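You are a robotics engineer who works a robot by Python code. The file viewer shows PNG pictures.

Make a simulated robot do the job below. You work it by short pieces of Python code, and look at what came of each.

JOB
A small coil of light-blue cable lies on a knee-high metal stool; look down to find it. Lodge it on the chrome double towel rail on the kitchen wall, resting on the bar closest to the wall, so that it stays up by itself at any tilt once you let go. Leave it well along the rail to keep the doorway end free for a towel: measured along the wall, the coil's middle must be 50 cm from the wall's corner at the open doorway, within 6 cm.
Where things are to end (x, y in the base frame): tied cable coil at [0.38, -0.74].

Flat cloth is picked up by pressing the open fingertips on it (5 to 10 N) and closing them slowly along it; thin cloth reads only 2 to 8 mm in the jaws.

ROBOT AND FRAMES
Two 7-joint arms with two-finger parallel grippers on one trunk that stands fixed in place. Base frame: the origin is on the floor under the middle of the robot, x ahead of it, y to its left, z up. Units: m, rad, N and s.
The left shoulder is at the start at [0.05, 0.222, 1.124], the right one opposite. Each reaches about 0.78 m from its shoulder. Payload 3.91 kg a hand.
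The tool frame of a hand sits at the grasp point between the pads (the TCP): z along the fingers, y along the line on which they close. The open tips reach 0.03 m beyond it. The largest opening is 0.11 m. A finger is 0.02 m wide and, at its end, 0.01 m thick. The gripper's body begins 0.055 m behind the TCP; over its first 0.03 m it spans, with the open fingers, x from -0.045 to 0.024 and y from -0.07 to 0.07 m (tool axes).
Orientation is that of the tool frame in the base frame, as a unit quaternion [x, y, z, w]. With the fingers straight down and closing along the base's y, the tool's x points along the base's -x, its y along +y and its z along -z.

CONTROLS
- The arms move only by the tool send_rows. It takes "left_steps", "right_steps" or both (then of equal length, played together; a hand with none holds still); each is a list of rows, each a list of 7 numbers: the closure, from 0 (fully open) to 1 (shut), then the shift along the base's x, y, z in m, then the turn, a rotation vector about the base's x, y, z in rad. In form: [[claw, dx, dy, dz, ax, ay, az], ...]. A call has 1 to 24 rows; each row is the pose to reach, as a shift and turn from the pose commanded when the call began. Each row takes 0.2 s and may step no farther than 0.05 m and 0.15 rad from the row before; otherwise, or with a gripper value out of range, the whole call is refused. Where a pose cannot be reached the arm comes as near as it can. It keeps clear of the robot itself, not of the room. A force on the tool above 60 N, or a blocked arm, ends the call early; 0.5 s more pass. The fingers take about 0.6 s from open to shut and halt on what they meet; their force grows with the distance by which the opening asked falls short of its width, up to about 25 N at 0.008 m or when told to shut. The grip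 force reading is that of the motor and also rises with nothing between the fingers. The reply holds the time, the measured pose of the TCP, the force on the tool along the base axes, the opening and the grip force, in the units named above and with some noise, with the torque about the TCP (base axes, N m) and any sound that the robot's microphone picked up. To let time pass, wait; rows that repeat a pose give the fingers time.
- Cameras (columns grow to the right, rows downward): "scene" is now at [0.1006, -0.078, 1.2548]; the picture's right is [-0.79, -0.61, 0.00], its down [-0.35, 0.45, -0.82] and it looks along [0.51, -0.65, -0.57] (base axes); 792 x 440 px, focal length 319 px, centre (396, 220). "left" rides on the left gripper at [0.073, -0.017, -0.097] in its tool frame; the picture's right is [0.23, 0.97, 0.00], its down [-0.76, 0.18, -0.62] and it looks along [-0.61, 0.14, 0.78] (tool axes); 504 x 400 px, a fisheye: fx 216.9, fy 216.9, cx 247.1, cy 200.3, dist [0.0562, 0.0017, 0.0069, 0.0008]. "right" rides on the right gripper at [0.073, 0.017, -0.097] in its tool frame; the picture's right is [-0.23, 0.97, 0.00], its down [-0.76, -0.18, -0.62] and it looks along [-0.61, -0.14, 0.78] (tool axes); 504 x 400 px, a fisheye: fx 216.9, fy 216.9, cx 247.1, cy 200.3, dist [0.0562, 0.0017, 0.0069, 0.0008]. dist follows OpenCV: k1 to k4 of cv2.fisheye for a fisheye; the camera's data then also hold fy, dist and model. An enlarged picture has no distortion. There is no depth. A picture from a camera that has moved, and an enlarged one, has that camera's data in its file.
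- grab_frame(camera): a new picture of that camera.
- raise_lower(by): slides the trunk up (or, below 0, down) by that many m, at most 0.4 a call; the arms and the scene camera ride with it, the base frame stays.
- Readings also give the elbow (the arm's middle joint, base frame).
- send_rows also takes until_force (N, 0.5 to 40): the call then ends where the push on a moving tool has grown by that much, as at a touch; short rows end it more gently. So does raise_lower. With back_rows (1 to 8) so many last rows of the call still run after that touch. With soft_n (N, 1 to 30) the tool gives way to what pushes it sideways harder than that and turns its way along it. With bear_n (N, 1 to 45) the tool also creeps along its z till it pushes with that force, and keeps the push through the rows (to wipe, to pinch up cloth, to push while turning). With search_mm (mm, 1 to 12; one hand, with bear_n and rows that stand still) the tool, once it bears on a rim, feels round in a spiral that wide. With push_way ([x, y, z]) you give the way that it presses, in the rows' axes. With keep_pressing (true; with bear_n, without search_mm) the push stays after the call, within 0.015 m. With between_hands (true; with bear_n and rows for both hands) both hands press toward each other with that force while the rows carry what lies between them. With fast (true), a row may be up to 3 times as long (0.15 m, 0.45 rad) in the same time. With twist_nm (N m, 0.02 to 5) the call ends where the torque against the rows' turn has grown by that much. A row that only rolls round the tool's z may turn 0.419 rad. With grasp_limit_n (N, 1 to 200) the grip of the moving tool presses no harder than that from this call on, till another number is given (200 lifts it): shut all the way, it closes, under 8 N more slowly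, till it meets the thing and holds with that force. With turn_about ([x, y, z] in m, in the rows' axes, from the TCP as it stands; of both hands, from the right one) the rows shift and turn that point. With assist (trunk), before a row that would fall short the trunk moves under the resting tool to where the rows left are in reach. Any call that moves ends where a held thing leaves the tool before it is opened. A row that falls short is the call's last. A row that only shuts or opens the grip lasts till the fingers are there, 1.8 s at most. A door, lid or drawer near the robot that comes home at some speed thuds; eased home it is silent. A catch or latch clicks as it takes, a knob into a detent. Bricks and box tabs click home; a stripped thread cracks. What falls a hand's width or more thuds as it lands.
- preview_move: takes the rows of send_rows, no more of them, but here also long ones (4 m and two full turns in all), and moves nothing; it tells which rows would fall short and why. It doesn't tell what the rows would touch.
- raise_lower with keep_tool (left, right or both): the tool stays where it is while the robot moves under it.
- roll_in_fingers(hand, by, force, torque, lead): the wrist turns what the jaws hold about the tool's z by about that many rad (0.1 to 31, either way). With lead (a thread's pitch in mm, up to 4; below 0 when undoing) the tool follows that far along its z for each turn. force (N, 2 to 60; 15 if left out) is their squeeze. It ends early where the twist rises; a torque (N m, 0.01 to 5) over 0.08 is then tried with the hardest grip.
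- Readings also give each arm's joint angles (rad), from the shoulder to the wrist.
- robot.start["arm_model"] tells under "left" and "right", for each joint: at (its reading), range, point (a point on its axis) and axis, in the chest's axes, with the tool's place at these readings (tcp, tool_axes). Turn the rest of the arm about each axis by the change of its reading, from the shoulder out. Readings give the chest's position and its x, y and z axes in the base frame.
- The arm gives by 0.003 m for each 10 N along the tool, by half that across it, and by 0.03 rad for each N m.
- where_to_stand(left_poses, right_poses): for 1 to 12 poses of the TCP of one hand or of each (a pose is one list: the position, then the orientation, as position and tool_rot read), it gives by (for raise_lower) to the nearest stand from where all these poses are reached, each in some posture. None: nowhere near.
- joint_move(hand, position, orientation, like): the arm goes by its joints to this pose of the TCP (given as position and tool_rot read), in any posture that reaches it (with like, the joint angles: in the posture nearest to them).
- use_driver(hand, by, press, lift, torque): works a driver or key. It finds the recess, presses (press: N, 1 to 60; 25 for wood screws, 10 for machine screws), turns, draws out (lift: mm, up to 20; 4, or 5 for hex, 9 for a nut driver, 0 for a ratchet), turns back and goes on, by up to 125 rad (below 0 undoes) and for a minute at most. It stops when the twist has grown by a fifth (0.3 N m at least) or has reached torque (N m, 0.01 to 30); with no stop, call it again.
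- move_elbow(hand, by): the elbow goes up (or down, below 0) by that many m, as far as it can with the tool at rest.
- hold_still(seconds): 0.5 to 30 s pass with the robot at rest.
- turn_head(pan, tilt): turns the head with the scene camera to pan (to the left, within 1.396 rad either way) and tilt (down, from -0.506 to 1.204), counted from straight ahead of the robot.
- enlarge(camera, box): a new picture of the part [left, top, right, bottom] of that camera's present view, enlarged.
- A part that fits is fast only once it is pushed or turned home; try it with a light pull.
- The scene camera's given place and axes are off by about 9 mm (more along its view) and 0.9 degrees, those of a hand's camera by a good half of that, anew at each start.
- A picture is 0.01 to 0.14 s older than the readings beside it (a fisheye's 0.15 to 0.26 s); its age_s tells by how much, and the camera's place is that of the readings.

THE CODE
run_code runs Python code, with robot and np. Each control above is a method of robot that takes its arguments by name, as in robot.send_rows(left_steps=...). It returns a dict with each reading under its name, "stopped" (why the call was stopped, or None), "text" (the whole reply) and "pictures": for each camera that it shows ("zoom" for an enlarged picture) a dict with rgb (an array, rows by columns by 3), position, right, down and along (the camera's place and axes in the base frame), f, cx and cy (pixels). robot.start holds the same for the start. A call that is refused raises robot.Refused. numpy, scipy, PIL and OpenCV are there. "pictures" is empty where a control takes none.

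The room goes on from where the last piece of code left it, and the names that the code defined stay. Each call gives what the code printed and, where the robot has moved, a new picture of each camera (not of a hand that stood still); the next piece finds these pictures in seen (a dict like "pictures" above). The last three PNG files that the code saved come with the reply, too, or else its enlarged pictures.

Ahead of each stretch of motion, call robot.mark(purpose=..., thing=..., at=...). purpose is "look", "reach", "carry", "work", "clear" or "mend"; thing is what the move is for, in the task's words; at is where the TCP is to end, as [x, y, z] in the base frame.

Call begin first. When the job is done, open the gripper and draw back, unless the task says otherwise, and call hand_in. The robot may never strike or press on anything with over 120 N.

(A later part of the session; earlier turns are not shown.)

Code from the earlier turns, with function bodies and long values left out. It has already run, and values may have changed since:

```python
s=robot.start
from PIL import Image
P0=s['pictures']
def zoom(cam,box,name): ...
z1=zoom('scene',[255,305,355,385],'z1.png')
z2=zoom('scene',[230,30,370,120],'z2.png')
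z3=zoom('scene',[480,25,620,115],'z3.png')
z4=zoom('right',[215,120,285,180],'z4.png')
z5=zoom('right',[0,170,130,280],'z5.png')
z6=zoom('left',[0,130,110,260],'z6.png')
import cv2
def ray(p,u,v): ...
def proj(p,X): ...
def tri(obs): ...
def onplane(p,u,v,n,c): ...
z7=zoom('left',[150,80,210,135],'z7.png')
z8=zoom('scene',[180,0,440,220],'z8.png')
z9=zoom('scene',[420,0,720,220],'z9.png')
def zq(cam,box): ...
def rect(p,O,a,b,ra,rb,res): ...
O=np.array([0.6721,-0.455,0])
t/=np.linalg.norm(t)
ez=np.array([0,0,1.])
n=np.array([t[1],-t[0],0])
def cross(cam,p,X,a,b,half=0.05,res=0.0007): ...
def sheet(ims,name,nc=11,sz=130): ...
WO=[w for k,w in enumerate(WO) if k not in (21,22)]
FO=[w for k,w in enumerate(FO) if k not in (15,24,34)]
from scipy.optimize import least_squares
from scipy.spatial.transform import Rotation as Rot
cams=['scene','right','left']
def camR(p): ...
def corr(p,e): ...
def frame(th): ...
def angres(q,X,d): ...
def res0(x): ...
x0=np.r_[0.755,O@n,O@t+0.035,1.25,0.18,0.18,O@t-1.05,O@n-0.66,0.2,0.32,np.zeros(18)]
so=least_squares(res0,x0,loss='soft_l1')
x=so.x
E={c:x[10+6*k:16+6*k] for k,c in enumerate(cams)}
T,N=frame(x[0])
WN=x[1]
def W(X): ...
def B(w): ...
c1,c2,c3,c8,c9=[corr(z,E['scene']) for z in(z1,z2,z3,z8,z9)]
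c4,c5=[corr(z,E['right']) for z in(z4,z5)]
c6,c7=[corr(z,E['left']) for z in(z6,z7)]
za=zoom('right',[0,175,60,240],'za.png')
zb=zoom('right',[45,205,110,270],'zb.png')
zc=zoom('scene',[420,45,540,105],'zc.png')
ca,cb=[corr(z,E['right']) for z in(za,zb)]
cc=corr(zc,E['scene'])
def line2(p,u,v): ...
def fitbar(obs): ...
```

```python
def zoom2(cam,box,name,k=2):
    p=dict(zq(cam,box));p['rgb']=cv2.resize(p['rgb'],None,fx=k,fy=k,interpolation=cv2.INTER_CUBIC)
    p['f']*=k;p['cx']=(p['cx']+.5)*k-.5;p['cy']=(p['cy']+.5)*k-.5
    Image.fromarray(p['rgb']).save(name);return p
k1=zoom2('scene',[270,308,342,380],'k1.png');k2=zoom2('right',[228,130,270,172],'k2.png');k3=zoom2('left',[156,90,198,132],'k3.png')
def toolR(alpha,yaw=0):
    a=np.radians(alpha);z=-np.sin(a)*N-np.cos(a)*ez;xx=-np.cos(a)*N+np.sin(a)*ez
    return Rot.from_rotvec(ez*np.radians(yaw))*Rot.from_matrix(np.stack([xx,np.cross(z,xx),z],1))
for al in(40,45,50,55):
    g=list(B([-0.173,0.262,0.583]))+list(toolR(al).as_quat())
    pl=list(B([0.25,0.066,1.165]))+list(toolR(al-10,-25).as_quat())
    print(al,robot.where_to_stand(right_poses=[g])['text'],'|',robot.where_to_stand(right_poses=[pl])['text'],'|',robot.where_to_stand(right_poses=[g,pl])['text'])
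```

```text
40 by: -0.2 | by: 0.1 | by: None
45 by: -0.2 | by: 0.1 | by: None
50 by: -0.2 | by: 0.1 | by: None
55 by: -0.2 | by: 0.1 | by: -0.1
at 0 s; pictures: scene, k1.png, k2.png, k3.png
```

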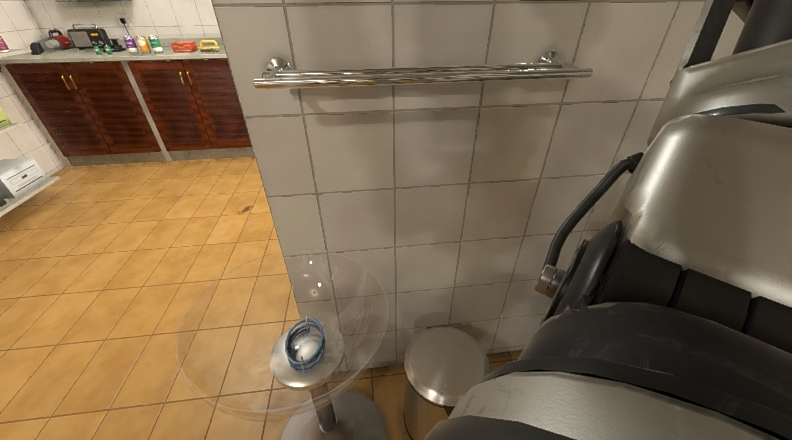

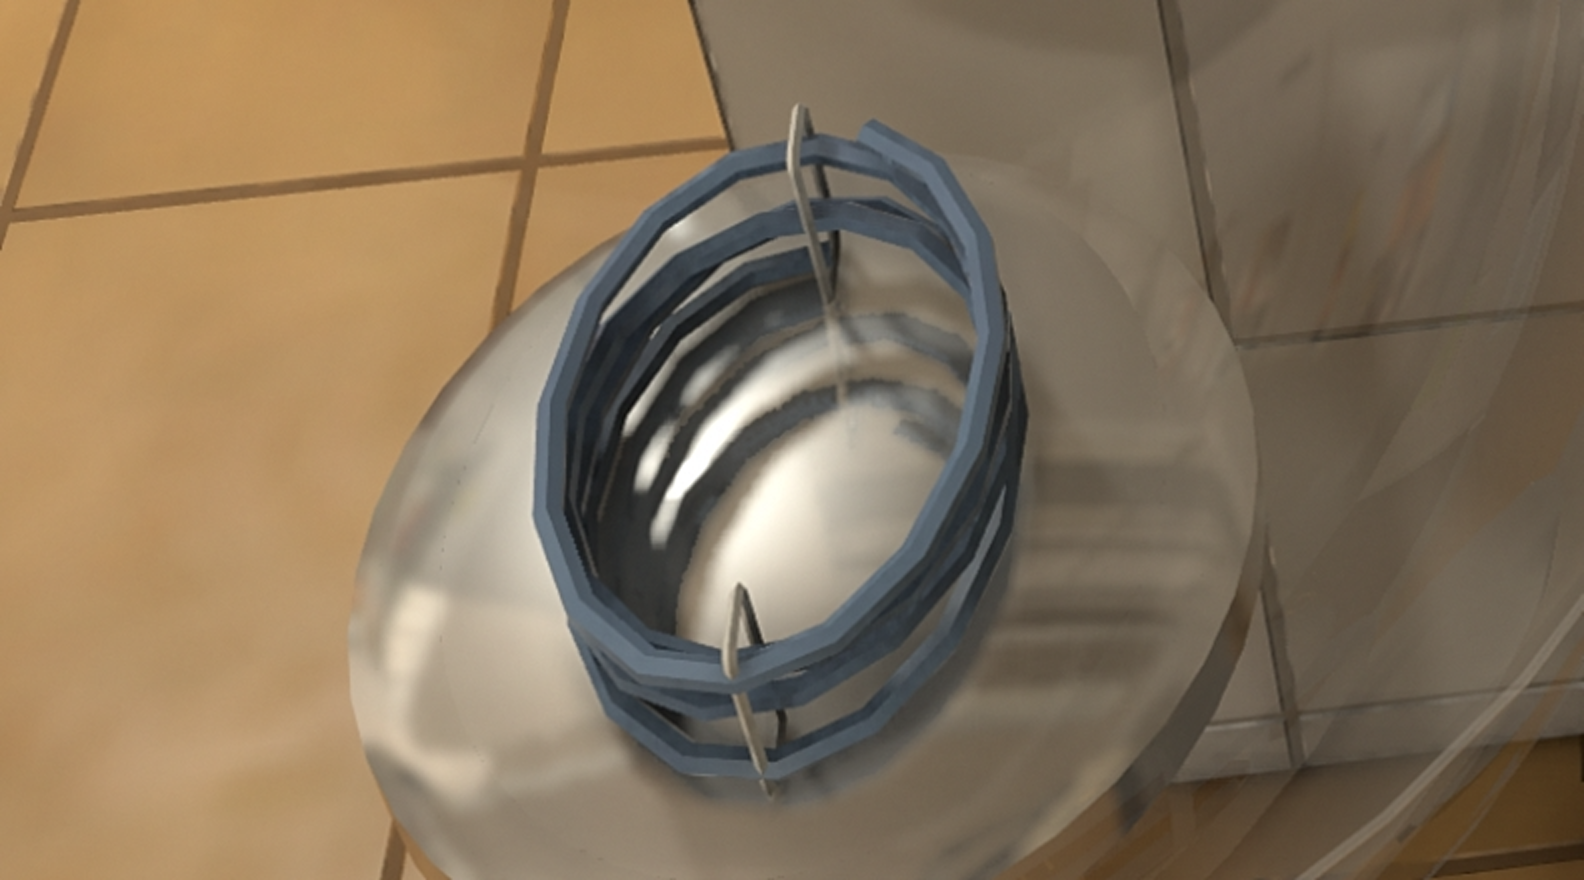

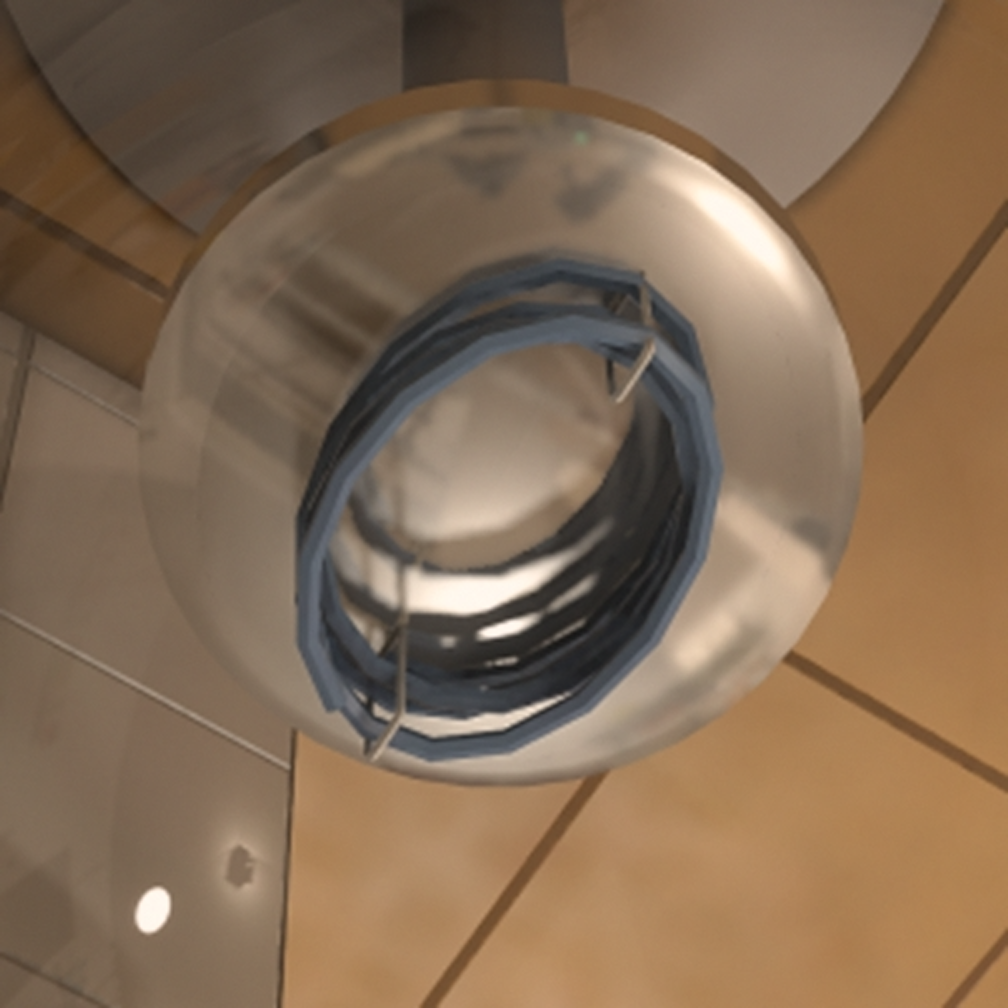

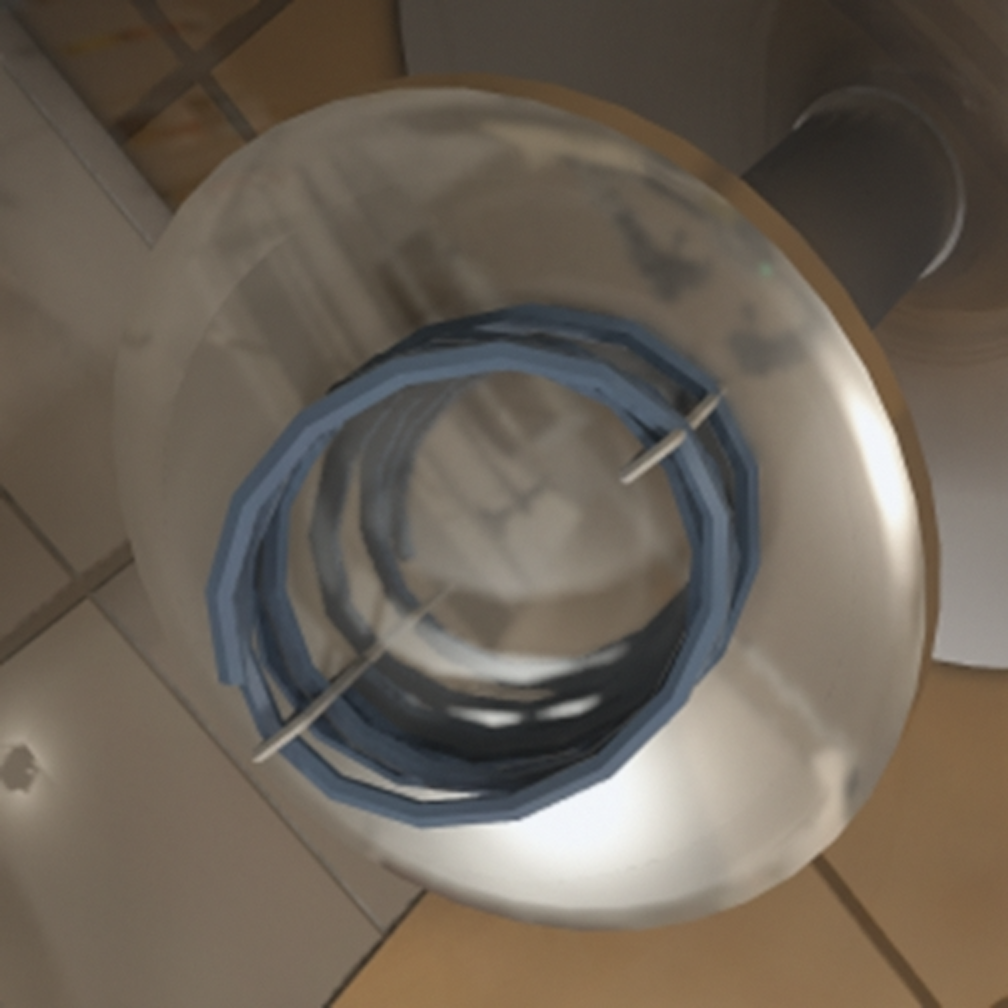

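```python
AM=s['arm_model']['right']
def fk(q,ch=1.124):
    R=np.eye(3);p=np.zeros(3);pts=[]
    for k in range(7):
        a=np.array(AM['axis'][k]);a/=np.linalg.norm(a);c=np.array(AM['point'][k])
        pts.append(R@c+p+[0,0,ch])
        Rk=Rot.from_rotvec(a*(q[k]-AM['at'][k])).as_matrix()
        p=R@(c-Rk@c)+p;R=R@Rk
    return R@np.array(AM['tcp'])+p+[0,0,ch],Rot.from_matrix(R@np.array(AM['tool_axes']).T),np.array(pts)
q0=np.array(s['right_joint angles']);print(fk(q0)[0])
lo,hi=np.array(AM['range']).T
def ik(X,R,ch,ql,w=0.02):
    def f(q):
        p,r,_=fk(q,ch);return np.r_[(p-X)*10,(r*R.inv()).as_rotvec()*3,w*(q-ql)]
    so=least_squares(f,np.clip(ql,lo+.01,hi-.01),bounds=(lo,hi));return so.x,np.linalg.norm(so.fun[:6])
qn=np.array([0.2,0.8,0.3,1.2,0,0.5,0.])
for ch in(1.024,0.974,0.924):
    q,e=ik(B([-0.173,0.262,0.583]),toolR(52),ch,qn);print('grasp',ch,q,e,fk(q,ch)[2][3])
for ch in(1.124,1.174,1.224):
  for yaw in(-25,0,25):
    q,e=ik(B([0.25,0.066,1.165]),toolR(42,yaw),ch,np.array([0.2,1.5,0.3,1.2,0,1,0.]));print('place',ch,yaw,q,round(e,4),W(fk(q,ch)[2][3]))
print('shoulder',W(np.array([0.05,-0.222,1.124])),'tcp',W(np.array(s['right_position'])),'left',W(np.array(s['left_position'])))
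d1,d2,d3=corr(k1,E['scene']),corr(k2,E['right']),corr(k3,E['left'])
for nm,ob in [('end',[(d1,868,130),(d2,335,705),(d3,232,684)]),('far tie out top',[(d1,800,106),(d2,369,756),(d3,256,759)]),('near tie in top',[(d1,739,586),(d2,620,399),(d3,625,481)]),('near tie out top',[(d1,729,668),(d2,651,345),(d3,686,432)]),('near tie out bot',[(d1,770,795),(d2,642,272),(d3,722,390)]),('far tie in bot',[(d1,832,305),(d2,404,622),(d3,375,655)]),('far tie in top',[(d1,793,160),(d2,401,715)])]:
    X,e=tri(ob);print(nm,W(X),e)
# metal disc rim: fit centre, height, radius
rim=[(d1,349,650),(d1,420,430),(d1,560,270),(d1,1050,175),(d1,1200,300),(d1,1258,480),(d1,1180,730),(d2,140,430),(d2,500,107),(d2,862,460),(d2,520,785),(d2,250,200),(d3,115,380),(d3,440,88),(d3,928,570),(d3,600,927)]
def f(x): return [np.linalg.norm(W(onplane(p,u,v,ez,x[2]))[:2]-x[:2])-x[3] for p,u,v in rim]
so=least_squares(f,[-0.17,0.25,0.55,0.08]);print('disc',so.x,np.abs(so.fun).max())
cs=corr(P0['scene'],E['scene']);print([np.linalg.norm(W(onplane(cs,u,v,ez,so.x[2]))[:2]-so.x[:2]) for u,v in[(177,345),(388,310),(260,420),(300,253)]])
```

```text
[ 0.2374 -0.2454  1.2927]
grasp 1.024 [ 0.3988  0.3248 -0.6665  1.2357 -0.4264 -1.2204 -1.6255] 0.0004801005797715249 [ 0.1755 -0.3054  0.7665]
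grasp 0.974 [ 0.4376  0.4149 -0.7146  1.4227 -0.3149 -1.3711 -1.674 ] 0.0005114668794865055 [ 0.1813 -0.3301  0.7289]
grasp 0.924 [ 0.5044  0.4919 -0.7547  1.5707 -0.2123 -1.5079 -1.7075] 0.0005382121829852519 [ 0.1926 -0.3506  0.6956]
place 1.124 -25 [-0.2977  2.5326 -0.6718  1.154  -0.6851  0.727   0.6588] 0.0005 [0.1892 0.467  1.346 ]
place 1.124 0 [-0.021   2.3264 -0.576   1.1553 -0.7388  0.7399  0.1382] 0.0004 [0.2651 0.4811 1.3197]
place 1.124 25 [ 0.1271  2.072  -0.3669  0.9514 -0.7581  1.0089 -0.4294] 0.0002 [0.3075 0.4664 1.2619]
place 1.174 -25 [-0.3996  2.5656 -0.7652  1.2581 -0.5464  0.5436  0.6472] 0.0006 [0.1682 0.4556 1.3914]
place 1.174 0 [-0.0771  2.3362 -0.6799  1.2593 -0.6406  0.5611  0.1159] 0.0004 [0.2576 0.4747 1.3693]
place 1.174 25 [ 0.186   2.0548 -0.536   1.0704 -0.7066  0.8574 -0.4506] 0.0003 [0.316  0.4696 1.3043]
place 1.224 -25 [-0.5107  2.5656 -0.8004  1.3261 -0.4553  0.3906  0.6458] 0.0007 [0.1523 0.4392 1.4281]
place 1.224 0 [-0.1699  2.3275 -0.7403  1.3274 -0.5182  0.3969  0.0558] 0.0005 [0.2474 0.4612 1.4132]
place 1.224 25 [ 0.1853  2.0315 -0.6579  1.1458 -0.6311  0.7145 -0.5039] 0.0004 [0.3185 0.4667 1.3461]
shoulder [0.1214 0.6546 1.124 ] tcp [0.0051 0.5051 1.2917] left [-0.1965  0.5685  1.3238]
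end [-0.1597  0.1947  0.5927] [0.0004, 0.0005, 0.0005]
far tie out top [-0.1734  0.1878  0.5937] [0.0003, 0.0006, 0.0005]
near tie in top [-0.1735  0.2949  0.5959] [0.0008, 0.0006, 0.0006]
near tie out top [-0.1733  0.3096  0.5938] [0.0005, 0.0007, 0.0012]
near tie out bot [-0.1736  0.3078  0.5502] [0.0001, 0.0004, 0.0005]
far tie in bot [-0.1731  0.204   0.5502] [0.0009, 0.0002, 0.001]
far tie in top [-0.1727  0.2033  0.5971] [0.0002, 0.0002]
disc [-0.1734  0.2476  0.5415  0.0873] 0.002394931048871493
[np.float64(0.3259102746987982), np.float64(0.22653701477420335), np.float64(0.16477661513019584), np.float64(0.37329273124051604)]
at 0 s; pictures: none, as the robot has not moved
```

```python
g1=zoom2('scene',[160,240,410,435],'g1.png');g2=zoom2('right',[185,95,320,215],'g2.png');g3=zoom2('left',[110,50,240,180],'g3.png')
```

```text
at 0 s; pictures: g1.png, g2.png, g3.png
```

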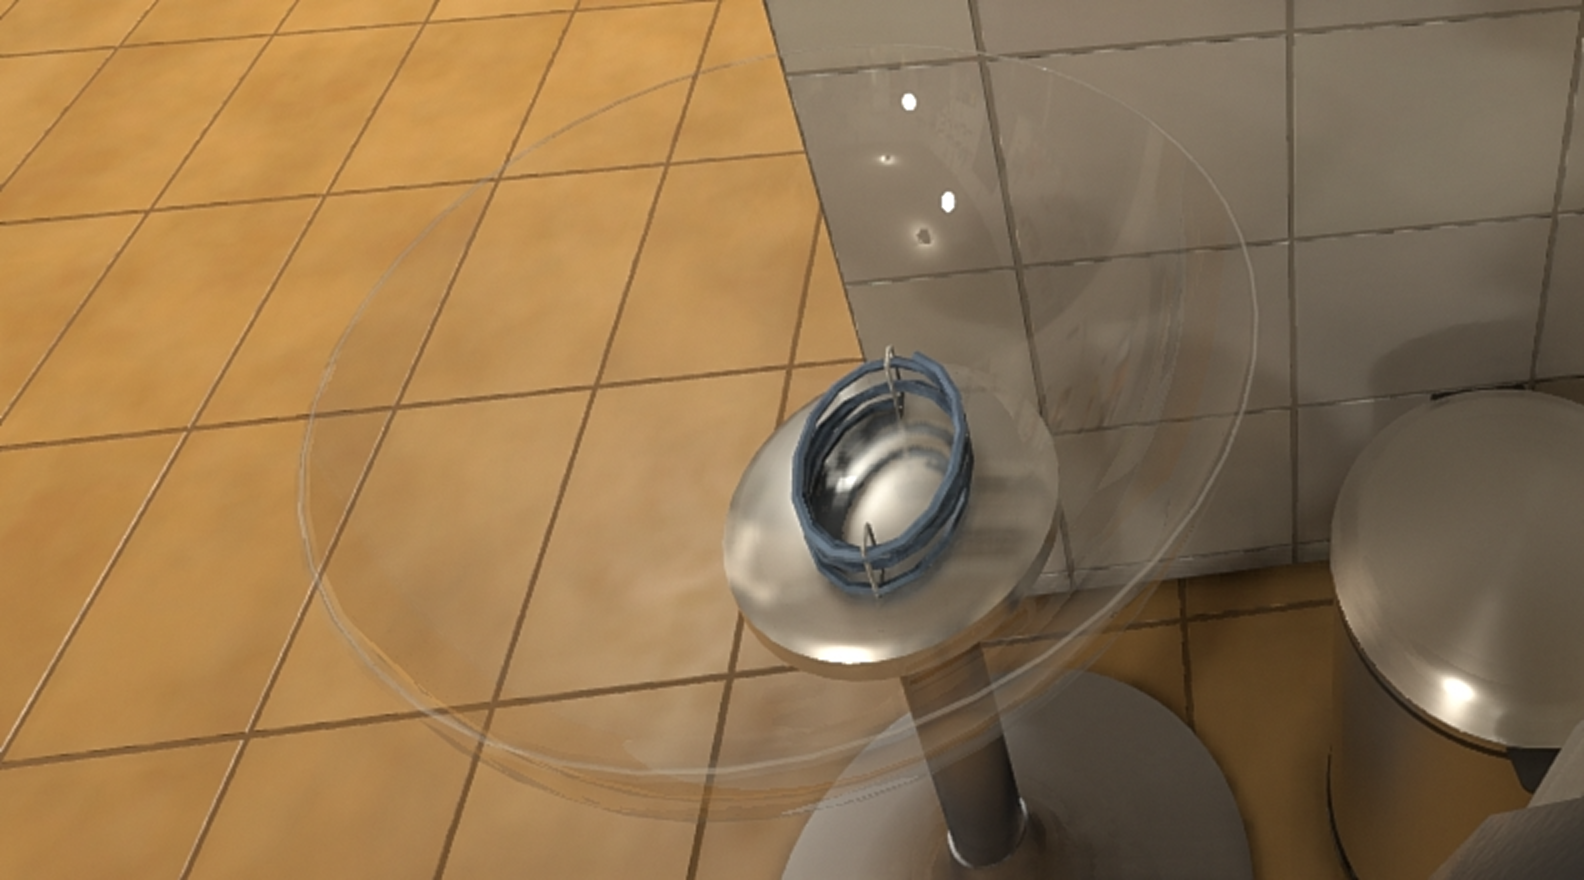

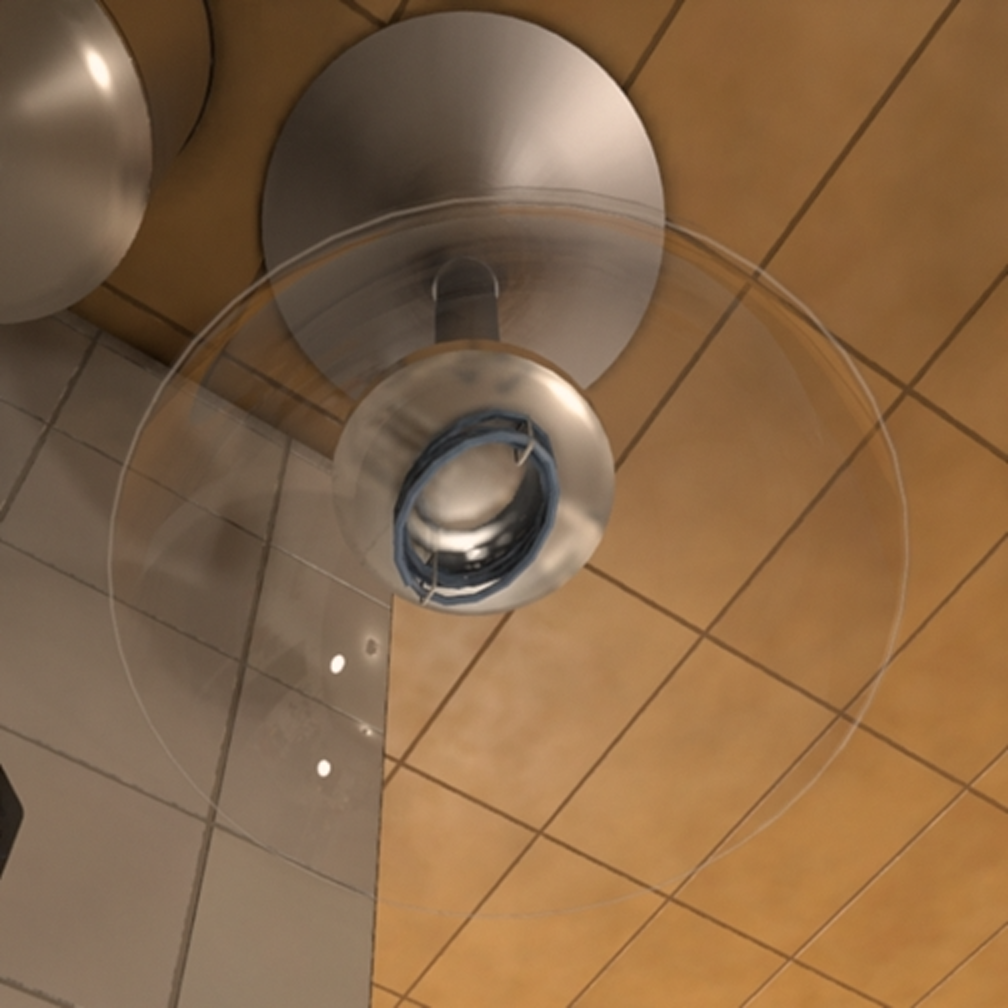

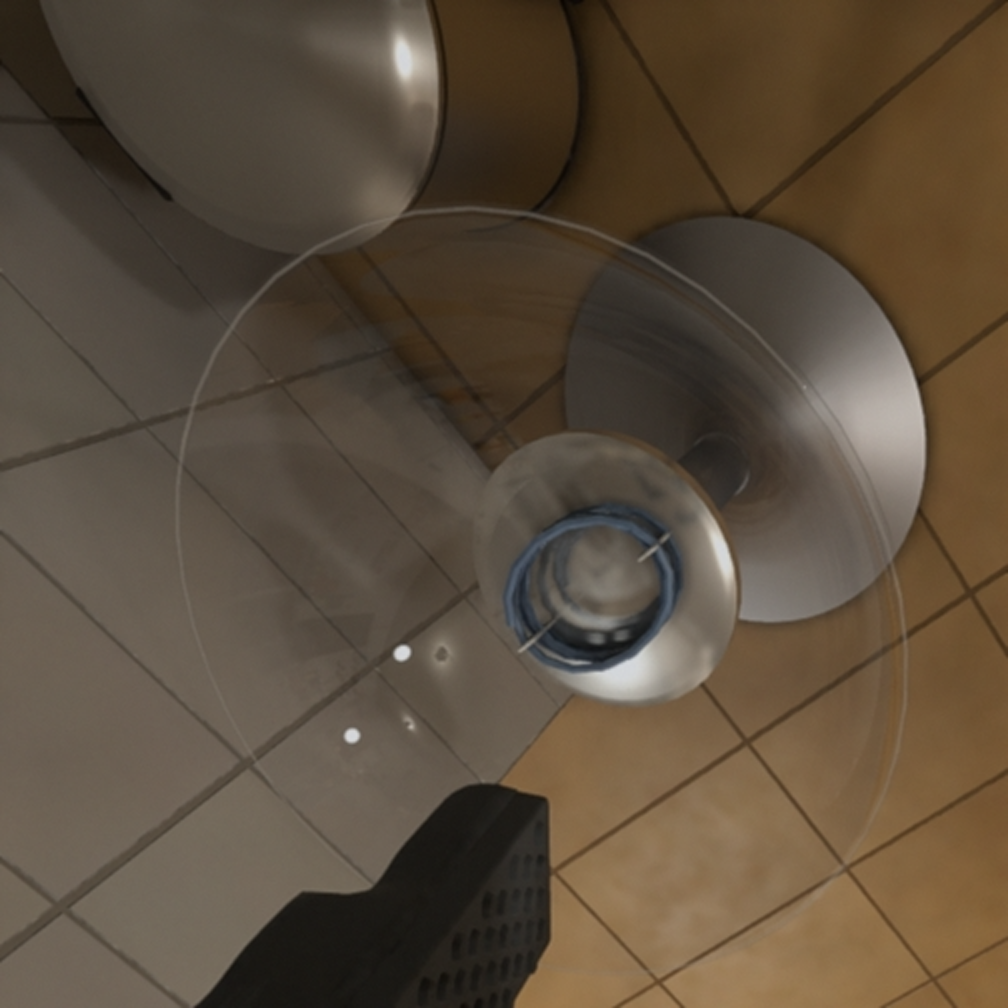

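```python
h1,h2,h3=corr(g1,E['scene']),corr(g2,E['right']),corr(g3,E['left'])
rim=[(h1,u,v) for u,v in[(302,490),(328,372),(400,256),(510,162),(696,74),(870,45),(1045,68),(1200,170),(1255,320),(1215,480),(1142,577),(990,690),(850,752),(700,772),(485,742),(380,675),(320,590)]]+[(h2,u,v) for u,v in[(109,570),(125,465),(168,375),(270,275),(460,200),(665,221),(760,272),(880,415),(907,550),(850,735),(700,868),(480,916),(375,899),(213,808)]]+[(h3,u,v) for u,v in[(177,520),(193,405),(300,258),(460,208),(630,247),(805,388),(890,548),(906,660),(845,860),(255,762),(205,660)]]
def rimpts(x,ph):
    r=x[3]+x[4]*np.cos(2*ph)+x[5]*np.sin(2*ph)
    z=x[2]+x[6]*np.cos(ph)+x[7]*np.sin(ph)+x[8]*np.cos(2*ph)+x[9]*np.sin(2*ph)
    return np.stack([x[0]+r*np.cos(ph),x[1]+r*np.sin(ph),z],1)
ph=np.linspace(0,2*np.pi,3000)
RR=[]
for p,u,v in rim:
    o,d=ray(p,u,v);RR.append((W(o),np.array([d@T,d@N,d[2]])))
def f(x,wt):
    Pp=rimpts(x,ph);out=[]
    for o,d in RR:
        c=np.cross(Pp-o,d);k=np.linalg.norm(c,axis=1).argmin();tg=Pp[(k+1)%2999]-Pp[k-1];m=np.cross(tg,d);m/=np.linalg.norm(m)
        out.append((Pp[k]-o)@m)
    return np.r_[out,wt*x[4:]]
for wt in(10,0.003):
    so=least_squares(f,np.r_[-0.173,0.248,0.67,0.22,np.zeros(6)],args=(wt,),diff_step=None);print(so.x,np.abs(so.fun[:-6]).max())
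RIM=so.x;print(rimpts(RIM,np.radians(np.arange(0,360,30))))
```

```text
[-0.1814  0.2645  0.7144  0.2018  0.0001  0.0004 -0.0002  0.0001  0.
  0.0001] 0.009421720152794192
[-0.1764  0.2502  0.7077  0.2102 -0.0118  0.0006 -0.0229  0.0315  0.001
  0.0009] 0.0008937486782507463
[[ 0.022   0.2502  0.6858]
 [ 0.001   0.3526  0.7049]
 [-0.068   0.4379  0.7238]
 [-0.1764  0.4722  0.7382]
 [-0.2842  0.4369  0.7451]
 [-0.3528  0.3521  0.7429]
 [-0.3748  0.2502  0.7315]
 [-0.3538  0.1478  0.713 ]
 [-0.2847  0.0625  0.6921]
 [-0.1764  0.0282  0.6752]
 [-0.0686  0.0635  0.6676]
 [ 0.0001  0.1483  0.6718]]
at 0 s; pictures: none, as the robot has not moved
```

```python
def toolR(alpha,yaw=0):
    a=np.radians(alpha);z=-np.sin(a)*N-np.cos(a)*ez;xx=np.cos(a)*N-np.sin(a)*ez
    return Rot.from_rotvec(ez*np.radians(yaw))*Rot.from_matrix(np.stack([xx,np.cross(z,xx),z],1))
RP=np.array([B(w) for w in rimpts(RIM,np.linspace(0,2*np.pi,200))])
def segd(P,a,b):
    u=np.clip((P-a)@(b-a)/((b-a)@(b-a)),0,1);return np.linalg.norm(P-a-u[:,None]*(b-a),axis=1).min()
G=B([-0.1735,0.260,0.587])
for ch in(1.124,1.084,1.044):
  for ql in([0.3,0.5,0.5,1,0,0.8,-1.2],[0.3,1.0,1.5,1,0,0.8,-1.2]):
    q,e=ik(G,toolR(28),ch,np.array(ql));p,r,pts=fk(q,ch)
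    print(ch,q,round(e,4),'elbow',W(pts[3]),'rim dist',round(segd(RP,pts[3],pts[5]),3),round(segd(RP,pts[5],p),3))
for ch in(1.124,1.2):
  for yaw in(-35,-25,-10):
    q,e=ik(B([0.25,0.066,1.165]),toolR(25,yaw),ch,np.array([0.5,1.8,0.3,1.2,0,1,-2.4]));print('place',ch,yaw,q,round(e,4),W(fk(q,ch)[2][3]))
cur=dict(p=np.array(s['right_position']),R=Rot.from_quat(s['right_tool_rot']))
def row(c,X,R): return [float(c)]+list(map(float,X-cur['p']))+list(map(float,(R*cur['R'].inv()).as_rotvec()))
PG=B([-0.1735,0.295,0.72])
print(robot.preview_move(right_steps=[row(0,PG,toolR(28)),row(0,G,toolR(28))])['text'])
print(robot.preview_move(right_steps=[row(0,PG,toolR(28)),row(0,G,toolR(28)),row(0,B([-0.16,0.3,0.85]),toolR(28)),row(0,B([0.15,0.28,1.2]),toolR(28,-25)),row(0,B([0.25,0.1,1.22]),toolR(28,-30)),row(0,B([0.25,0.066,1.165]),toolR(22,-30))])['text'])
```

```text
1.124 [ 0.8597 -0.0075  1.5237  0.0349  1.0174  0.6073 -1.9112] 0.2223 elbow [-0.0262  0.4822  0.9304] rim dist 0.108 0.134
1.124 [ 1.1475 -0.1826  2.5656  0.7145 -0.0516  0.2212 -1.8522] 0.0006 elbow [-0.0944  0.5003  0.9877] rim dist 0.112 0.124
1.084 [ 0.6283 -0.3711  0.9137  0.965   2.1622  0.7895 -2.6668] 0.0012 elbow [-0.0692  0.596   0.8622] rim dist 0.067 0.124
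1.084 [ 0.6774 -0.4014  1.0387  0.9644  2.0873  0.7415 -2.7093] 0.0017 elbow [-0.0796  0.5958  0.8717] rim dist 0.07 0.124
1.044 [ 0.5761 -0.3945  0.7617  1.1461  2.2797  0.9525 -2.7197] 0.001 elbow [-0.0669  0.6102  0.817 ] rim dist 0.048 0.124
1.044 [ 0.5836 -0.4014  0.7802  1.1459  2.2691  0.9448 -2.7278] 0.0011 elbow [-0.0689  0.6106  0.8187] rim dist 0.049 0.124
place 1.124 -35 [-0.5231  2.3293 -0.2856  0.6142 -0.7363  1.322  -2.5143] 0.0007 [0.1942 0.4163 1.2882]
place 1.124 -25 [-0.4418  2.3009 -0.2729  0.6753 -0.7596  1.2785 -2.6714] 0.0006 [0.2096 0.4239 1.2915]
place 1.124 -10 [-0.3615  2.2473 -0.2336  0.7008 -0.7698  1.2597 -2.9392] 0.0006 [0.2289 0.4296 1.288 ]
place 1.2 -35 [-0.4676  2.2801 -0.3539  0.8833 -0.8053  1.1003 -2.3762] 0.0002 [0.2123 0.4195 1.3599]
place 1.2 -25 [-0.3857  2.242  -0.349   0.9262 -0.8348  1.0639 -2.5434] 0.0002 [0.229  0.4264 1.3594]
place 1.2 -10 [-0.2836  2.172  -0.3235  0.9448 -0.8611  1.052  -2.8231] 0.0002 [0.2523 0.4331 1.3512]
right hand would fall short: row 1, 2 (row 1: joint 1, 2 at its end (1 is at the shoulder); short by 0.115 m and 0.157 rad; another posture of the arm reaches the last pose; with assist the robot looks for a place from which the rows are in reach)
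right hand would fall short: row 1, 2, 3 (row 1: joint 1, 2 at its end (1 is at the shoulder); short by 0.115 m and 0.157 rad; another posture of the arm reaches the last pose; with assist the robot looks for a place from which the rows are in reach)
at 0 s; pictures: scene
```

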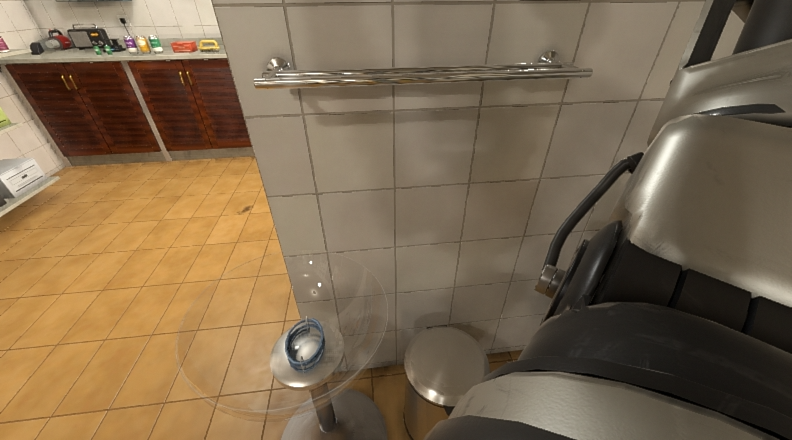

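```python
rng=np.random.default_rng(0)
def fam(X,R,ch,nn=60):
    out=[]
    for _ in range(nn):
        ql=rng.uniform(lo,hi);q,e=ik(X,R,ch,ql,w=0.0)
        if e<2e-3: out.append(q)
    return sorted(out,key=lambda q:(q[5]>0,q[2]))
for nm,X,R,ch in[('G',G,toolR(28),1.084),('PL',B([0.25,0.066,1.165]),toolR(25,-30),1.16)]:
    print(nm)
    for q in fam(X,R,ch):
        p,r,pts=fk(q,ch);print(np.round(q,2),'elb',np.round(W(pts[3]),2),round(segd(RP,pts[3],pts[5]),3))
```

```text
G
[ 1.3   0.29 -2.57  0.97  1.22 -0.63  2.05] elb [-0.02  0.41  0.99] 0.123
[ 1.27  0.33 -2.46  0.97  1.15 -0.68  2.02] elb [-0.01  0.4   0.99] 0.123
[ 1.13  0.44 -2.06  0.97  0.91 -0.83  1.88] elb [0.03 0.4  0.96] 0.121
[ 1.12  0.45 -2.04  0.97  0.9  -0.84  1.88] elb [0.03 0.4  0.96] 0.121
[ 1.09  0.46 -1.96  0.97  0.86 -0.86  1.85] elb [0.03 0.4  0.95] 0.12
[ 1.05  0.47 -1.89  0.97  0.81 -0.89  1.82] elb [0.04 0.41 0.94] 0.119
[ 1.02  0.48 -1.82  0.97  0.78 -0.91  1.8 ] elb [0.04 0.41 0.94] 0.118
[ 0.97  0.49 -1.71  0.97  0.72 -0.94  1.75] elb [0.05 0.41 0.93] 0.115
[ 0.85  0.49 -1.44  0.97  0.57 -1.01  1.64] elb [0.06 0.42 0.91] 0.107
[ 0.84  0.48 -1.42  0.97  0.56 -1.01  1.64] elb [0.06 0.42 0.9 ] 0.106
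[ 0.79  0.47 -1.3   0.97  0.49 -1.04  1.59] elb [0.07 0.43 0.9 ] 0.102
[ 0.71  0.45 -1.12  0.97  0.38 -1.07  1.5 ] elb [0.07 0.44 0.88] 0.095
[ 0.68  0.43 -1.05  0.97  0.34 -1.08  1.47] elb [0.07 0.45 0.87] 0.093
[ 0.63  0.4  -0.92  0.97  0.27 -1.1   1.41] elb [0.07 0.46 0.87] 0.087
[ 0.61  0.39 -0.86  0.97  0.22 -1.1   1.38] elb [0.07 0.46 0.86] 0.085
[ 0.57  0.35 -0.75  0.97  0.16 -1.11  1.33] elb [0.07 0.47 0.85] 0.081
[ 0.47  0.19 -0.36  0.97 -0.11 -1.12  1.11] elb [0.05 0.51 0.83] 0.066
[ 0.44  0.02 -0.01  0.97 -0.36 -1.07  0.91] elb [0.02 0.55 0.82] 0.059
[ 0.48 -0.19  0.41  0.97 -0.66 -0.97  0.69] elb [-0.02  0.58  0.83] 0.058
[ 1.15 -0.4   2.12  0.97 -1.84 -0.29  0.32] elb [-0.13  0.55  0.96] 0.101
[ 1.18 -0.38  2.2   0.97 -1.95 -0.26  0.36] elb [-0.13  0.54  0.97] 0.103
[ 1.22 -0.35  2.3   0.97 -2.11 -0.22  0.44] elb [-0.13  0.53  0.97] 0.106
[ 1.29 -0.28  2.51  0.97 -2.7  -0.15  0.85] elb [-0.12  0.51  0.99] 0.111
[ 1.3  -0.26  2.55  0.97 -2.86 -0.14  0.97] elb [-0.12  0.51  0.99] 0.112
[ 1.27  0.33 -2.44  0.97 -2.    0.68 -1.13] elb [-0.01  0.4   0.98] 0.123
[ 1.06  0.47 -1.89  0.97 -2.32  0.89 -1.32] elb [0.04 0.41 0.94] 0.119
[ 1.03  0.48 -1.83  0.97 -2.36  0.9  -1.34] elb [0.04 0.41 0.94] 0.118
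[ 0.98  0.48 -1.73  0.97 -2.41  0.93 -1.38] elb [0.05 0.41 0.93] 0.116
[ 0.9   0.49 -1.54  0.97 -2.52  0.98 -1.46] elb [0.06 0.42 0.91] 0.11
[ 0.81  0.48 -1.36  0.97 -2.62  1.02 -1.53] elb [0.06 0.43 0.9 ] 0.104
[ 0.78  0.47 -1.29  0.97 -2.66  1.04 -1.56] elb [0.07 0.43 0.89] 0.102
[ 0.67  0.43 -1.01  0.97 -2.82  1.08 -1.69] elb [0.07 0.45 0.87] 0.091
[ 0.47 -0.17  0.37  0.97  2.51  0.98 -2.43] elb [-0.01  0.58  0.83] 0.058
[ 0.55 -0.3   0.69  0.97  2.3   0.87 -2.58] elb [-0.05  0.59  0.85] 0.062
[ 1.15 -0.4   2.12  0.97  1.31  0.3  -2.83] elb [-0.13  0.55  0.96] 0.101
[ 1.18 -0.38  2.2   0.97  1.19  0.26 -2.78] elb [-0.13  0.54  0.97] 0.103
PL
[ 2.28  1.27 -1.87  0.8   1.14 -1.66  0.7 ] elb [0.26 0.4  1.22] 0.581
[-0.52  2.41 -0.59  0.8   2.74 -1.11  0.49] elb [0.18 0.42 1.34] 0.658
[ 1.57  1.18 -0.58  0.8   0.49 -1.85  0.52] elb [0.22 0.38 1.18] 0.522
[ 1.52  1.14 -0.42  0.8   0.37 -1.86  0.48] elb [0.22 0.37 1.17] 0.513
[ 1.5   1.12 -0.37  0.8   0.32 -1.87  0.46] elb [0.21 0.37 1.17] 0.51
[-0.4   2.21 -0.13  0.8   2.12 -1.26  0.68] elb [0.23 0.42 1.31] 0.651
[-0.4   2.14  0.02  0.8   1.95 -1.32  0.71] elb [0.24 0.42 1.3 ] 0.644
[ 1.46  0.93  0.15  0.8  -0.22 -1.88  0.25] elb [0.17 0.36 1.16] 0.484
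[ 1.48  0.87  0.27  0.8  -0.37 -1.86  0.19] elb [0.15 0.36 1.16] 0.481
[ 1.5   0.84  0.35  0.8  -0.47 -1.85  0.16] elb [0.14 0.36 1.16] 0.48
[ 1.52  0.8   0.43  0.8  -0.59 -1.83  0.12] elb [0.13 0.36 1.17] 0.481
[ 1.54  0.77  0.49  0.8  -0.66 -1.81  0.09] elb [0.13 0.36 1.17] 0.482
[-0.49  1.98  0.51  0.8   1.55 -1.49  0.74] elb [0.26 0.41 1.26] 0.618
[ 1.55  0.76  0.52  0.8  -0.7  -1.8   0.08] elb [0.12 0.36 1.17] 0.482
[-0.5   1.97  0.54  0.8   1.53 -1.5   0.74] elb [0.26 0.41 1.26] 0.616
[ 1.57  0.74  0.57  0.8  -0.76 -1.78  0.06] elb [0.12 0.36 1.18] 0.484
[-0.56  1.94  0.69  0.8   1.43 -1.54  0.74] elb [0.26 0.41 1.25] 0.608
[-0.56  1.94  0.69  0.8   1.43 -1.54  0.74] elb [0.26 0.41 1.25] 0.608
[-0.56  1.94  0.69  0.8   1.43 -1.54  0.74] elb [0.26 0.41 1.25] 0.608
[ 1.84  0.54  1.13  0.8  -1.5  -1.51 -0.07] elb [0.08 0.37 1.23] 0.53
[ 1.96  0.51  1.34  0.8  -1.77 -1.39 -0.06] elb [0.07 0.38 1.26] 0.554
[ 2.01  0.5   1.42  0.8  -1.87 -1.35 -0.05] elb [0.07 0.38 1.27] 0.564
[ 2.56  1.21 -2.41  0.8  -1.74  1.55 -2.4 ] elb [0.26 0.41 1.25] 0.606
[ 2.47  1.24 -2.21  0.8  -1.84  1.59 -2.41] elb [0.26 0.4  1.24] 0.596
[ 1.78  1.25 -1.02  0.8  -2.39  1.78 -2.53] elb [0.24 0.38 1.19] 0.545
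[ 1.71  1.23 -0.89  0.8  -2.46  1.8  -2.55] elb [0.24 0.38 1.19] 0.539
[-0.63  2.51 -0.85  0.8  -0.01  1.08 -2.8 ] elb [0.15 0.42 1.34] 0.649
[ 1.68  1.22 -0.82  0.8  -2.5   1.81 -2.57] elb [0.24 0.38 1.19] 0.535
[-0.57  2.46 -0.7   0.8  -0.24  1.09 -2.71] elb [0.17 0.42 1.34] 0.655
[ 1.59  1.19 -0.62  0.8  -2.63  1.84 -2.61] elb [0.23 0.38 1.18] 0.525
[ 1.57  1.18 -0.58  0.8  -2.65  1.84 -2.62] elb [0.22 0.38 1.18] 0.523
[-0.4   2.12  0.07  0.8  -1.24  1.34 -2.42] elb [0.24 0.42 1.3 ] 0.641
[-0.41  2.09  0.15  0.8  -1.31  1.37 -2.41] elb [0.25 0.42 1.29] 0.637
[ 1.47  0.89  0.23  0.8   2.82  1.87 -2.93] elb [0.16 0.36 1.16] 0.482
[ 1.5   0.83  0.36  0.8   2.65  1.84 -2.99] elb [0.14 0.36 1.16] 0.48
[ 1.5   0.83  0.37  0.8   2.64  1.84 -2.99] elb [0.14 0.36 1.17] 0.48
[ 1.5   0.83  0.37  0.8   2.64  1.84 -3.  ] elb [0.14 0.36 1.17] 0.48
[-0.45  2.01  0.39  0.8  -1.51  1.45 -2.4 ] elb [0.26 0.41 1.27] 0.624
[-0.45  2.01  0.39  0.8  -1.51  1.45 -2.4 ] elb [0.26 0.41 1.27] 0.624
[-0.46  2.01  0.41  0.8  -1.53  1.46 -2.4 ] elb [0.26 0.41 1.27] 0.623
[-0.49  1.98  0.51  0.8  -1.59  1.49 -2.4 ] elb [0.26 0.41 1.26] 0.618
[ 2.33  0.53  1.96  0.8   0.51  1.12 -3.  ] elb [0.11 0.41 1.32] 0.624
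[ 2.36  0.54  2.01  0.8   0.43  1.11 -2.97] elb [0.11 0.41 1.33] 0.629
at 0 s; pictures: none, as the robot has not moved
```

```python
for PGw,ch in[([-0.1735,0.32,0.84],1.124)]:
  for ql in([1.3,0.7,-1.9,1.4,-2.2,1.0,-1.4],[0.9,0.7,-1.4,1.4,-2.4,1.2,-1.5],[-1.0,2.4,0.8,1.4,-1.7,1.0,-1.4]):
    q1,e=ik(B(PGw),toolR(28),ch,np.array(ql));print(q1,e)
    for u in np.linspace(0,1,11):
        p,r,pts=fk(q0+(q1-q0)*u,ch)
        print(round(u,1),W(p),'wrist',W(pts[5]),'elb',W(pts[3]),'dev',round(segd(p[None],cur['p'],B(PGw)),3),'z',np.round(r.as_matrix()[:,2],2))
q,e=ik(G,toolR(28),1.124,np.array([1.06,0.47,-1.89,0.97,-2.32,0.89,-1.32]));print(q,e)
```

```text
[ 1.5029  0.7574 -1.8696  1.7749 -2.1727  1.401  -1.1895] 0.00014184977386908878
0.0 [0.0052 0.5057 1.2927] wrist [0.0056 0.5056 1.4827] elb [0.2606 0.5142 1.3476] dev 0.001 z [ 0.  0. -1.]
0.1 [0.0397 0.4329 1.2695] wrist [0.0639 0.433  1.458 ] elb [0.3008 0.5039 1.3089] dev 0.076 z [ 0.09  0.09 -0.99]
0.2 [0.0713 0.3704 1.2243] wrist [0.1108 0.3689 1.4102] elb [0.3278 0.49   1.2632] dev 0.142 z [ 0.14  0.15 -0.98]
0.3 [0.0879 0.3226 1.1609] wrist [0.1345 0.3165 1.3449] elb [0.3397 0.4724 1.2147] dev 0.186 z [ 0.15  0.2  -0.97]
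0.4 [0.0825 0.2916 1.088 ] wrist [0.1289 0.279  1.2718] elb [0.3357 0.4516 1.1679] dev 0.204 z [ 0.13  0.22 -0.97]
0.5 [0.0553 0.2773 1.016 ] wrist [0.0947 0.2597 1.201 ] elb [0.3167 0.4289 1.1273] dev 0.196 z [ 0.08  0.21 -0.97]
0.6 [0.0123 0.2775 0.953 ] wrist [0.0393 0.2606 1.1403] elb [0.2847 0.4063 1.0965] dev 0.166 z [ 0.04  0.16 -0.99]
0.7 [-0.0383  0.2877  0.9035] wrist [-0.026   0.2816  1.093 ] elb [0.2428 0.3858 1.0781] dev 0.123 z [ 0.02  0.07 -1.  ]
0.8 [-0.089   0.302   0.8686] wrist [-0.0891  0.3188  1.0579] elb [0.1947 0.3697 1.0733] dev 0.078 z [ 0.06 -0.06 -1.  ]
0.9 [-0.1347  0.3144  0.8477] wrist [-0.1401  0.3648  1.0308] elb [0.144  0.36   1.0819] dev 0.036 z [ 0.17 -0.21 -0.96]
1.0 [-0.1735  0.32    0.84  ] wrist [-0.1736  0.4093  1.0077] elb [0.0943 0.3582 1.1025] dev 0.0 z [ 0.33 -0.33 -0.88]
[ 1.1061  0.7685 -1.3492  1.7748 -2.3949  1.6248 -1.3824] 0.00012805959749402024
0.0 [0.0052 0.5057 1.2927] wrist [0.0056 0.5056 1.4827] elb [0.2606 0.5142 1.3476] dev 0.001 z [ 0.  0. -1.]
0.1 [0.0375 0.4334 1.2701] wrist [0.0562 0.4369 1.4592] elb [0.2956 0.4998 1.3104] dev 0.075 z [ 0.08  0.06 -0.99]
0.2 [0.0691 0.3707 1.2283] wrist [0.0975 0.3758 1.4161] elb [0.32   0.4839 1.2672] dev 0.14 z [ 0.12  0.09 -0.99]
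0.3 [0.0906 0.3211 1.1699] wrist [0.1213 0.3247 1.3574] elb [0.3322 0.4668 1.2206] dev 0.189 z [ 0.13  0.1  -0.99]
0.4 [0.0955 0.2863 1.1015] wrist [0.1225 0.2864 1.2895] elb [0.3315 0.4486 1.1738] dev 0.217 z [ 0.1   0.1  -0.99]
0.5 [0.0815 0.266  1.0311] wrist [0.1001 0.2636 1.2201] elb [0.3179 0.4301 1.1296] dev 0.223 z [ 0.06  0.08 -1.  ]
0.6 [0.0499 0.2589 0.9662] wrist [0.057  0.2583 1.1561] elb [0.2924 0.4123 1.0909] dev 0.206 z [ 0.02  0.03 -1.  ]
0.7 [0.0044 0.2627 0.9125] wrist [-0.0003  0.2718  1.1022] elb [0.2567 0.3964 1.06  ] dev 0.172 z [ 0.02 -0.05 -1.  ]
0.8 [-0.0506  0.2751  0.8732] wrist [-0.0635  0.3035  1.0606] elb [0.213  0.3837 1.0385] dev 0.123 z [ 0.06 -0.15 -0.99]
0.9 [-0.1111  0.2944  0.8492] wrist [-0.1237  0.3509  1.0302] elb [0.1639 0.3755 1.0271] dev 0.065 z [ 0.16 -0.26 -0.95]
1.0 [-0.1735  0.32    0.84  ] wrist [-0.1736  0.4093  1.0077] elb [0.1123 0.3729 1.0259] dev 0.0 z [ 0.33 -0.33 -0.88]
[-1.1519  2.5656  0.6269  1.8419 -1.9143  0.9876 -0.9976] 0.20587712489610235
0.0 [0.0052 0.5057 1.2927] wrist [0.0056 0.5056 1.4827] elb [0.2606 0.5142 1.3476] dev 0.001 z [ 0.  0. -1.]
0.1 [-0.0272  0.4666  1.2631] wrist [-0.0307  0.477   1.4528] elb [0.2381 0.4978 1.3495] dev 0.03 z [ 0.03 -0.05 -1.  ]
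0.2 [-0.0548  0.4288  1.2285] wrist [-0.0635  0.4515  1.4169] elb [0.2153 0.4811 1.3479] dev 0.054 z [ 0.05 -0.12 -0.99]
0.3 [-0.078   0.3936  1.1899] wrist [-0.0923  0.4297  1.376 ] elb [0.1924 0.4645 1.3428] dev 0.072 z [ 0.08 -0.19 -0.98]
0.4 [-0.0975  0.3624  1.1482] wrist [-0.1166  0.4119  1.3306] elb [0.1698 0.4483 1.334 ] dev 0.084 z [ 0.11 -0.26 -0.96]
0.5 [-0.1139  0.3362  1.1038] wrist [-0.136   0.3986  1.2819] elb [0.1479 0.4327 1.3218] dev 0.09 z [ 0.15 -0.31 -0.94]
0.6 [-0.1279  0.3161  1.0571] wrist [-0.1504  0.3901  1.2307] elb [0.1269 0.4182 1.3061] dev 0.09 z [ 0.19 -0.36 -0.91]
0.7 [-0.1398  0.3033  1.0083] wrist [-0.1594  0.3864  1.178 ] elb [0.1072 0.4051 1.2871] dev 0.082 z [ 0.24 -0.38 -0.89]
0.8 [-0.1494  0.2987  0.9575] wrist [-0.1631  0.3877  1.1248] elb [0.0892 0.3937 1.2651] dev 0.065 z [ 0.28 -0.38 -0.88]
0.9 [-0.1565  0.3035  0.9052] wrist [-0.1615  0.3939  1.0722] elb [0.073  0.3841 1.2404] dev 0.04 z [ 0.32 -0.36 -0.88]
1.0 [-0.16    0.3182  0.8522] wrist [-0.1548  0.4049  1.0211] elb [0.0589 0.3768 1.2133] dev 0.011 z [ 0.34 -0.3  -0.89]
[ 0.9612  0.3496 -1.8844  0.7152 -2.2953  0.7716 -1.3819] 0.0002059171076914827
at 0 s; pictures: none, as the robot has not moved
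```

```python
PG=B([-0.1735,0.305,0.83]);RG=toolR(28)
q1,e=ik(PG,RG,1.124,np.array([1.7,0.65,-2.15,1.7,-2.1,1.2,-1.1]));print(q1,e)
path=[fk(q0+(q1-q0)*u) for u in np.linspace(0,1,21)]
dev=max(segd(p[None],cur['p'],PG) for p,_,_ in path);nmin=min(min(W(p)[1],W(pts[5])[1]) for p,_,pts in path);print(dev,nmin)
def upd(r):
    global last
    last=r;cur['p']=np.array(r['right_position']);cur['R']=Rot.from_quat(r['right_tool_rot'])
    print('stopped',r['stopped'],'t',r['time_s'],'W',W(cur['p']),'F',r['right_force'],'Tq',r['right_wrist_torque'],'w',r['right_gripper_width'],r['right_grip_force'],'q',r['right_joint angles'],'chest',r['chest position'])
if nmin>0.23:
    robot.mark(purpose='reach',thing='tied cable coil',at=list(map(float,G)))
    r=robot.joint_move(hand='right',position=list(map(float,PG)),orientation=list(map(float,RG.as_quat())),like=list(map(float,q1)))
    print(r['text']);upd(r)
```

```text
[ 1.6906  0.6827 -2.1649  1.7168 -2.0606  1.2067 -1.1299] 1.2571621795143528e-05
0.19118821163347388 0.25043617340434166
time_s: 5.3
left_position: [0.3359, -0.0586, 1.3236]
left_tool_rot: [-0.001, 1.0, 0.0, 0.001]
left_force: [-0.5, 0.2, 0.0]
left_wrist_torque: [0.0, 0.01, -0.01]
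left_gripper_width: 0.1101
left_grip_force: 0.1
left_joint angles: [2.635, -0.169, -1.878, 0.766, -0.478, 2.002, -2.117]
left_elbow: [0.1936, 0.1548, 1.3778]
right_position: [0.5059, -0.2623, 0.829]
right_tool_rot: [0.373, 0.896, -0.092, 0.222]
right_force: [0.5, 0.8, 0.5]
right_wrist_torque: [0.0, -0.01, -0.02]
right_gripper_width: 0.11
right_grip_force: 0.1
right_joint angles: [1.655, 0.698, -2.119, 1.712, -2.077, 1.229, -1.147]
right_elbow: [0.2884, -0.4021, 1.1346]
trunk travel left (down, up): [-0.366, 0.117]
chest position: [0.0012, -0.0003, 1.1253]
chest axes: [[1.0, 0.0, -0.0001], [0.0, 1.0, 0.0], [0.0001, 0.0, 1.0]]
head pan, tilt: [-0.911, 0.602]
stopped None t 5.3 W [-0.173   0.3041  0.829 ] F [0.5, 0.8, 0.5] Tq [0.0, -0.01, -0.02] w 0.11 0.1 q [1.655, 0.698, -2.119, 1.712, -2.077, 1.229, -1.147] chest [0.0012, -0.0003, 1.1253]
at 5 s; pictures: scene, right
```

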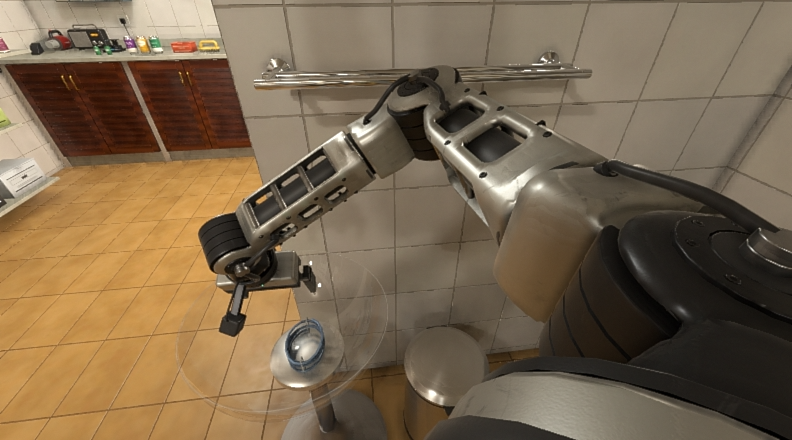

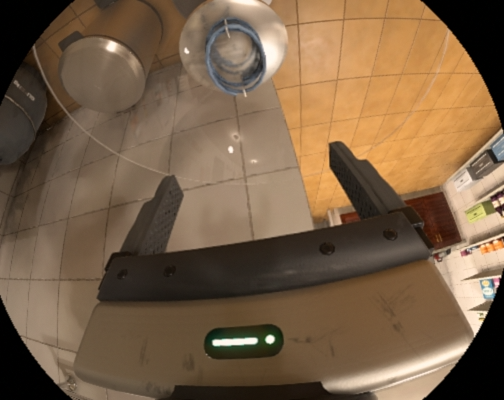

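```python
P1=dict(seen);S1=last
m1=zoom2('right',[190,5,285,105],'m1.png');m2=zoom2('scene',[185,200,345,345],'m2.png')
e1=corr(m1,E['right'])
for nm,w in[('end',[-0.1597,0.1947,0.5927]),('far out top',[-0.1734,0.1878,0.5937]),('near in top',[-0.1735,0.2949,0.5959]),('near out top',[-0.1733,0.3096,0.5938]),('far in bot',[-0.1731,0.204,0.5502])]:
    print(nm,proj(e1,B(w)))
```

```text
end [[510.1302 910.8878]]
far out top [[574.0021 924.301 ]]
near in top [[441.1575 375.3307]]
near out top [[411.2824 254.0839]]
far in bot [[538.748  740.7183]]
at 5 s; pictures: m1.png, m2.png
```

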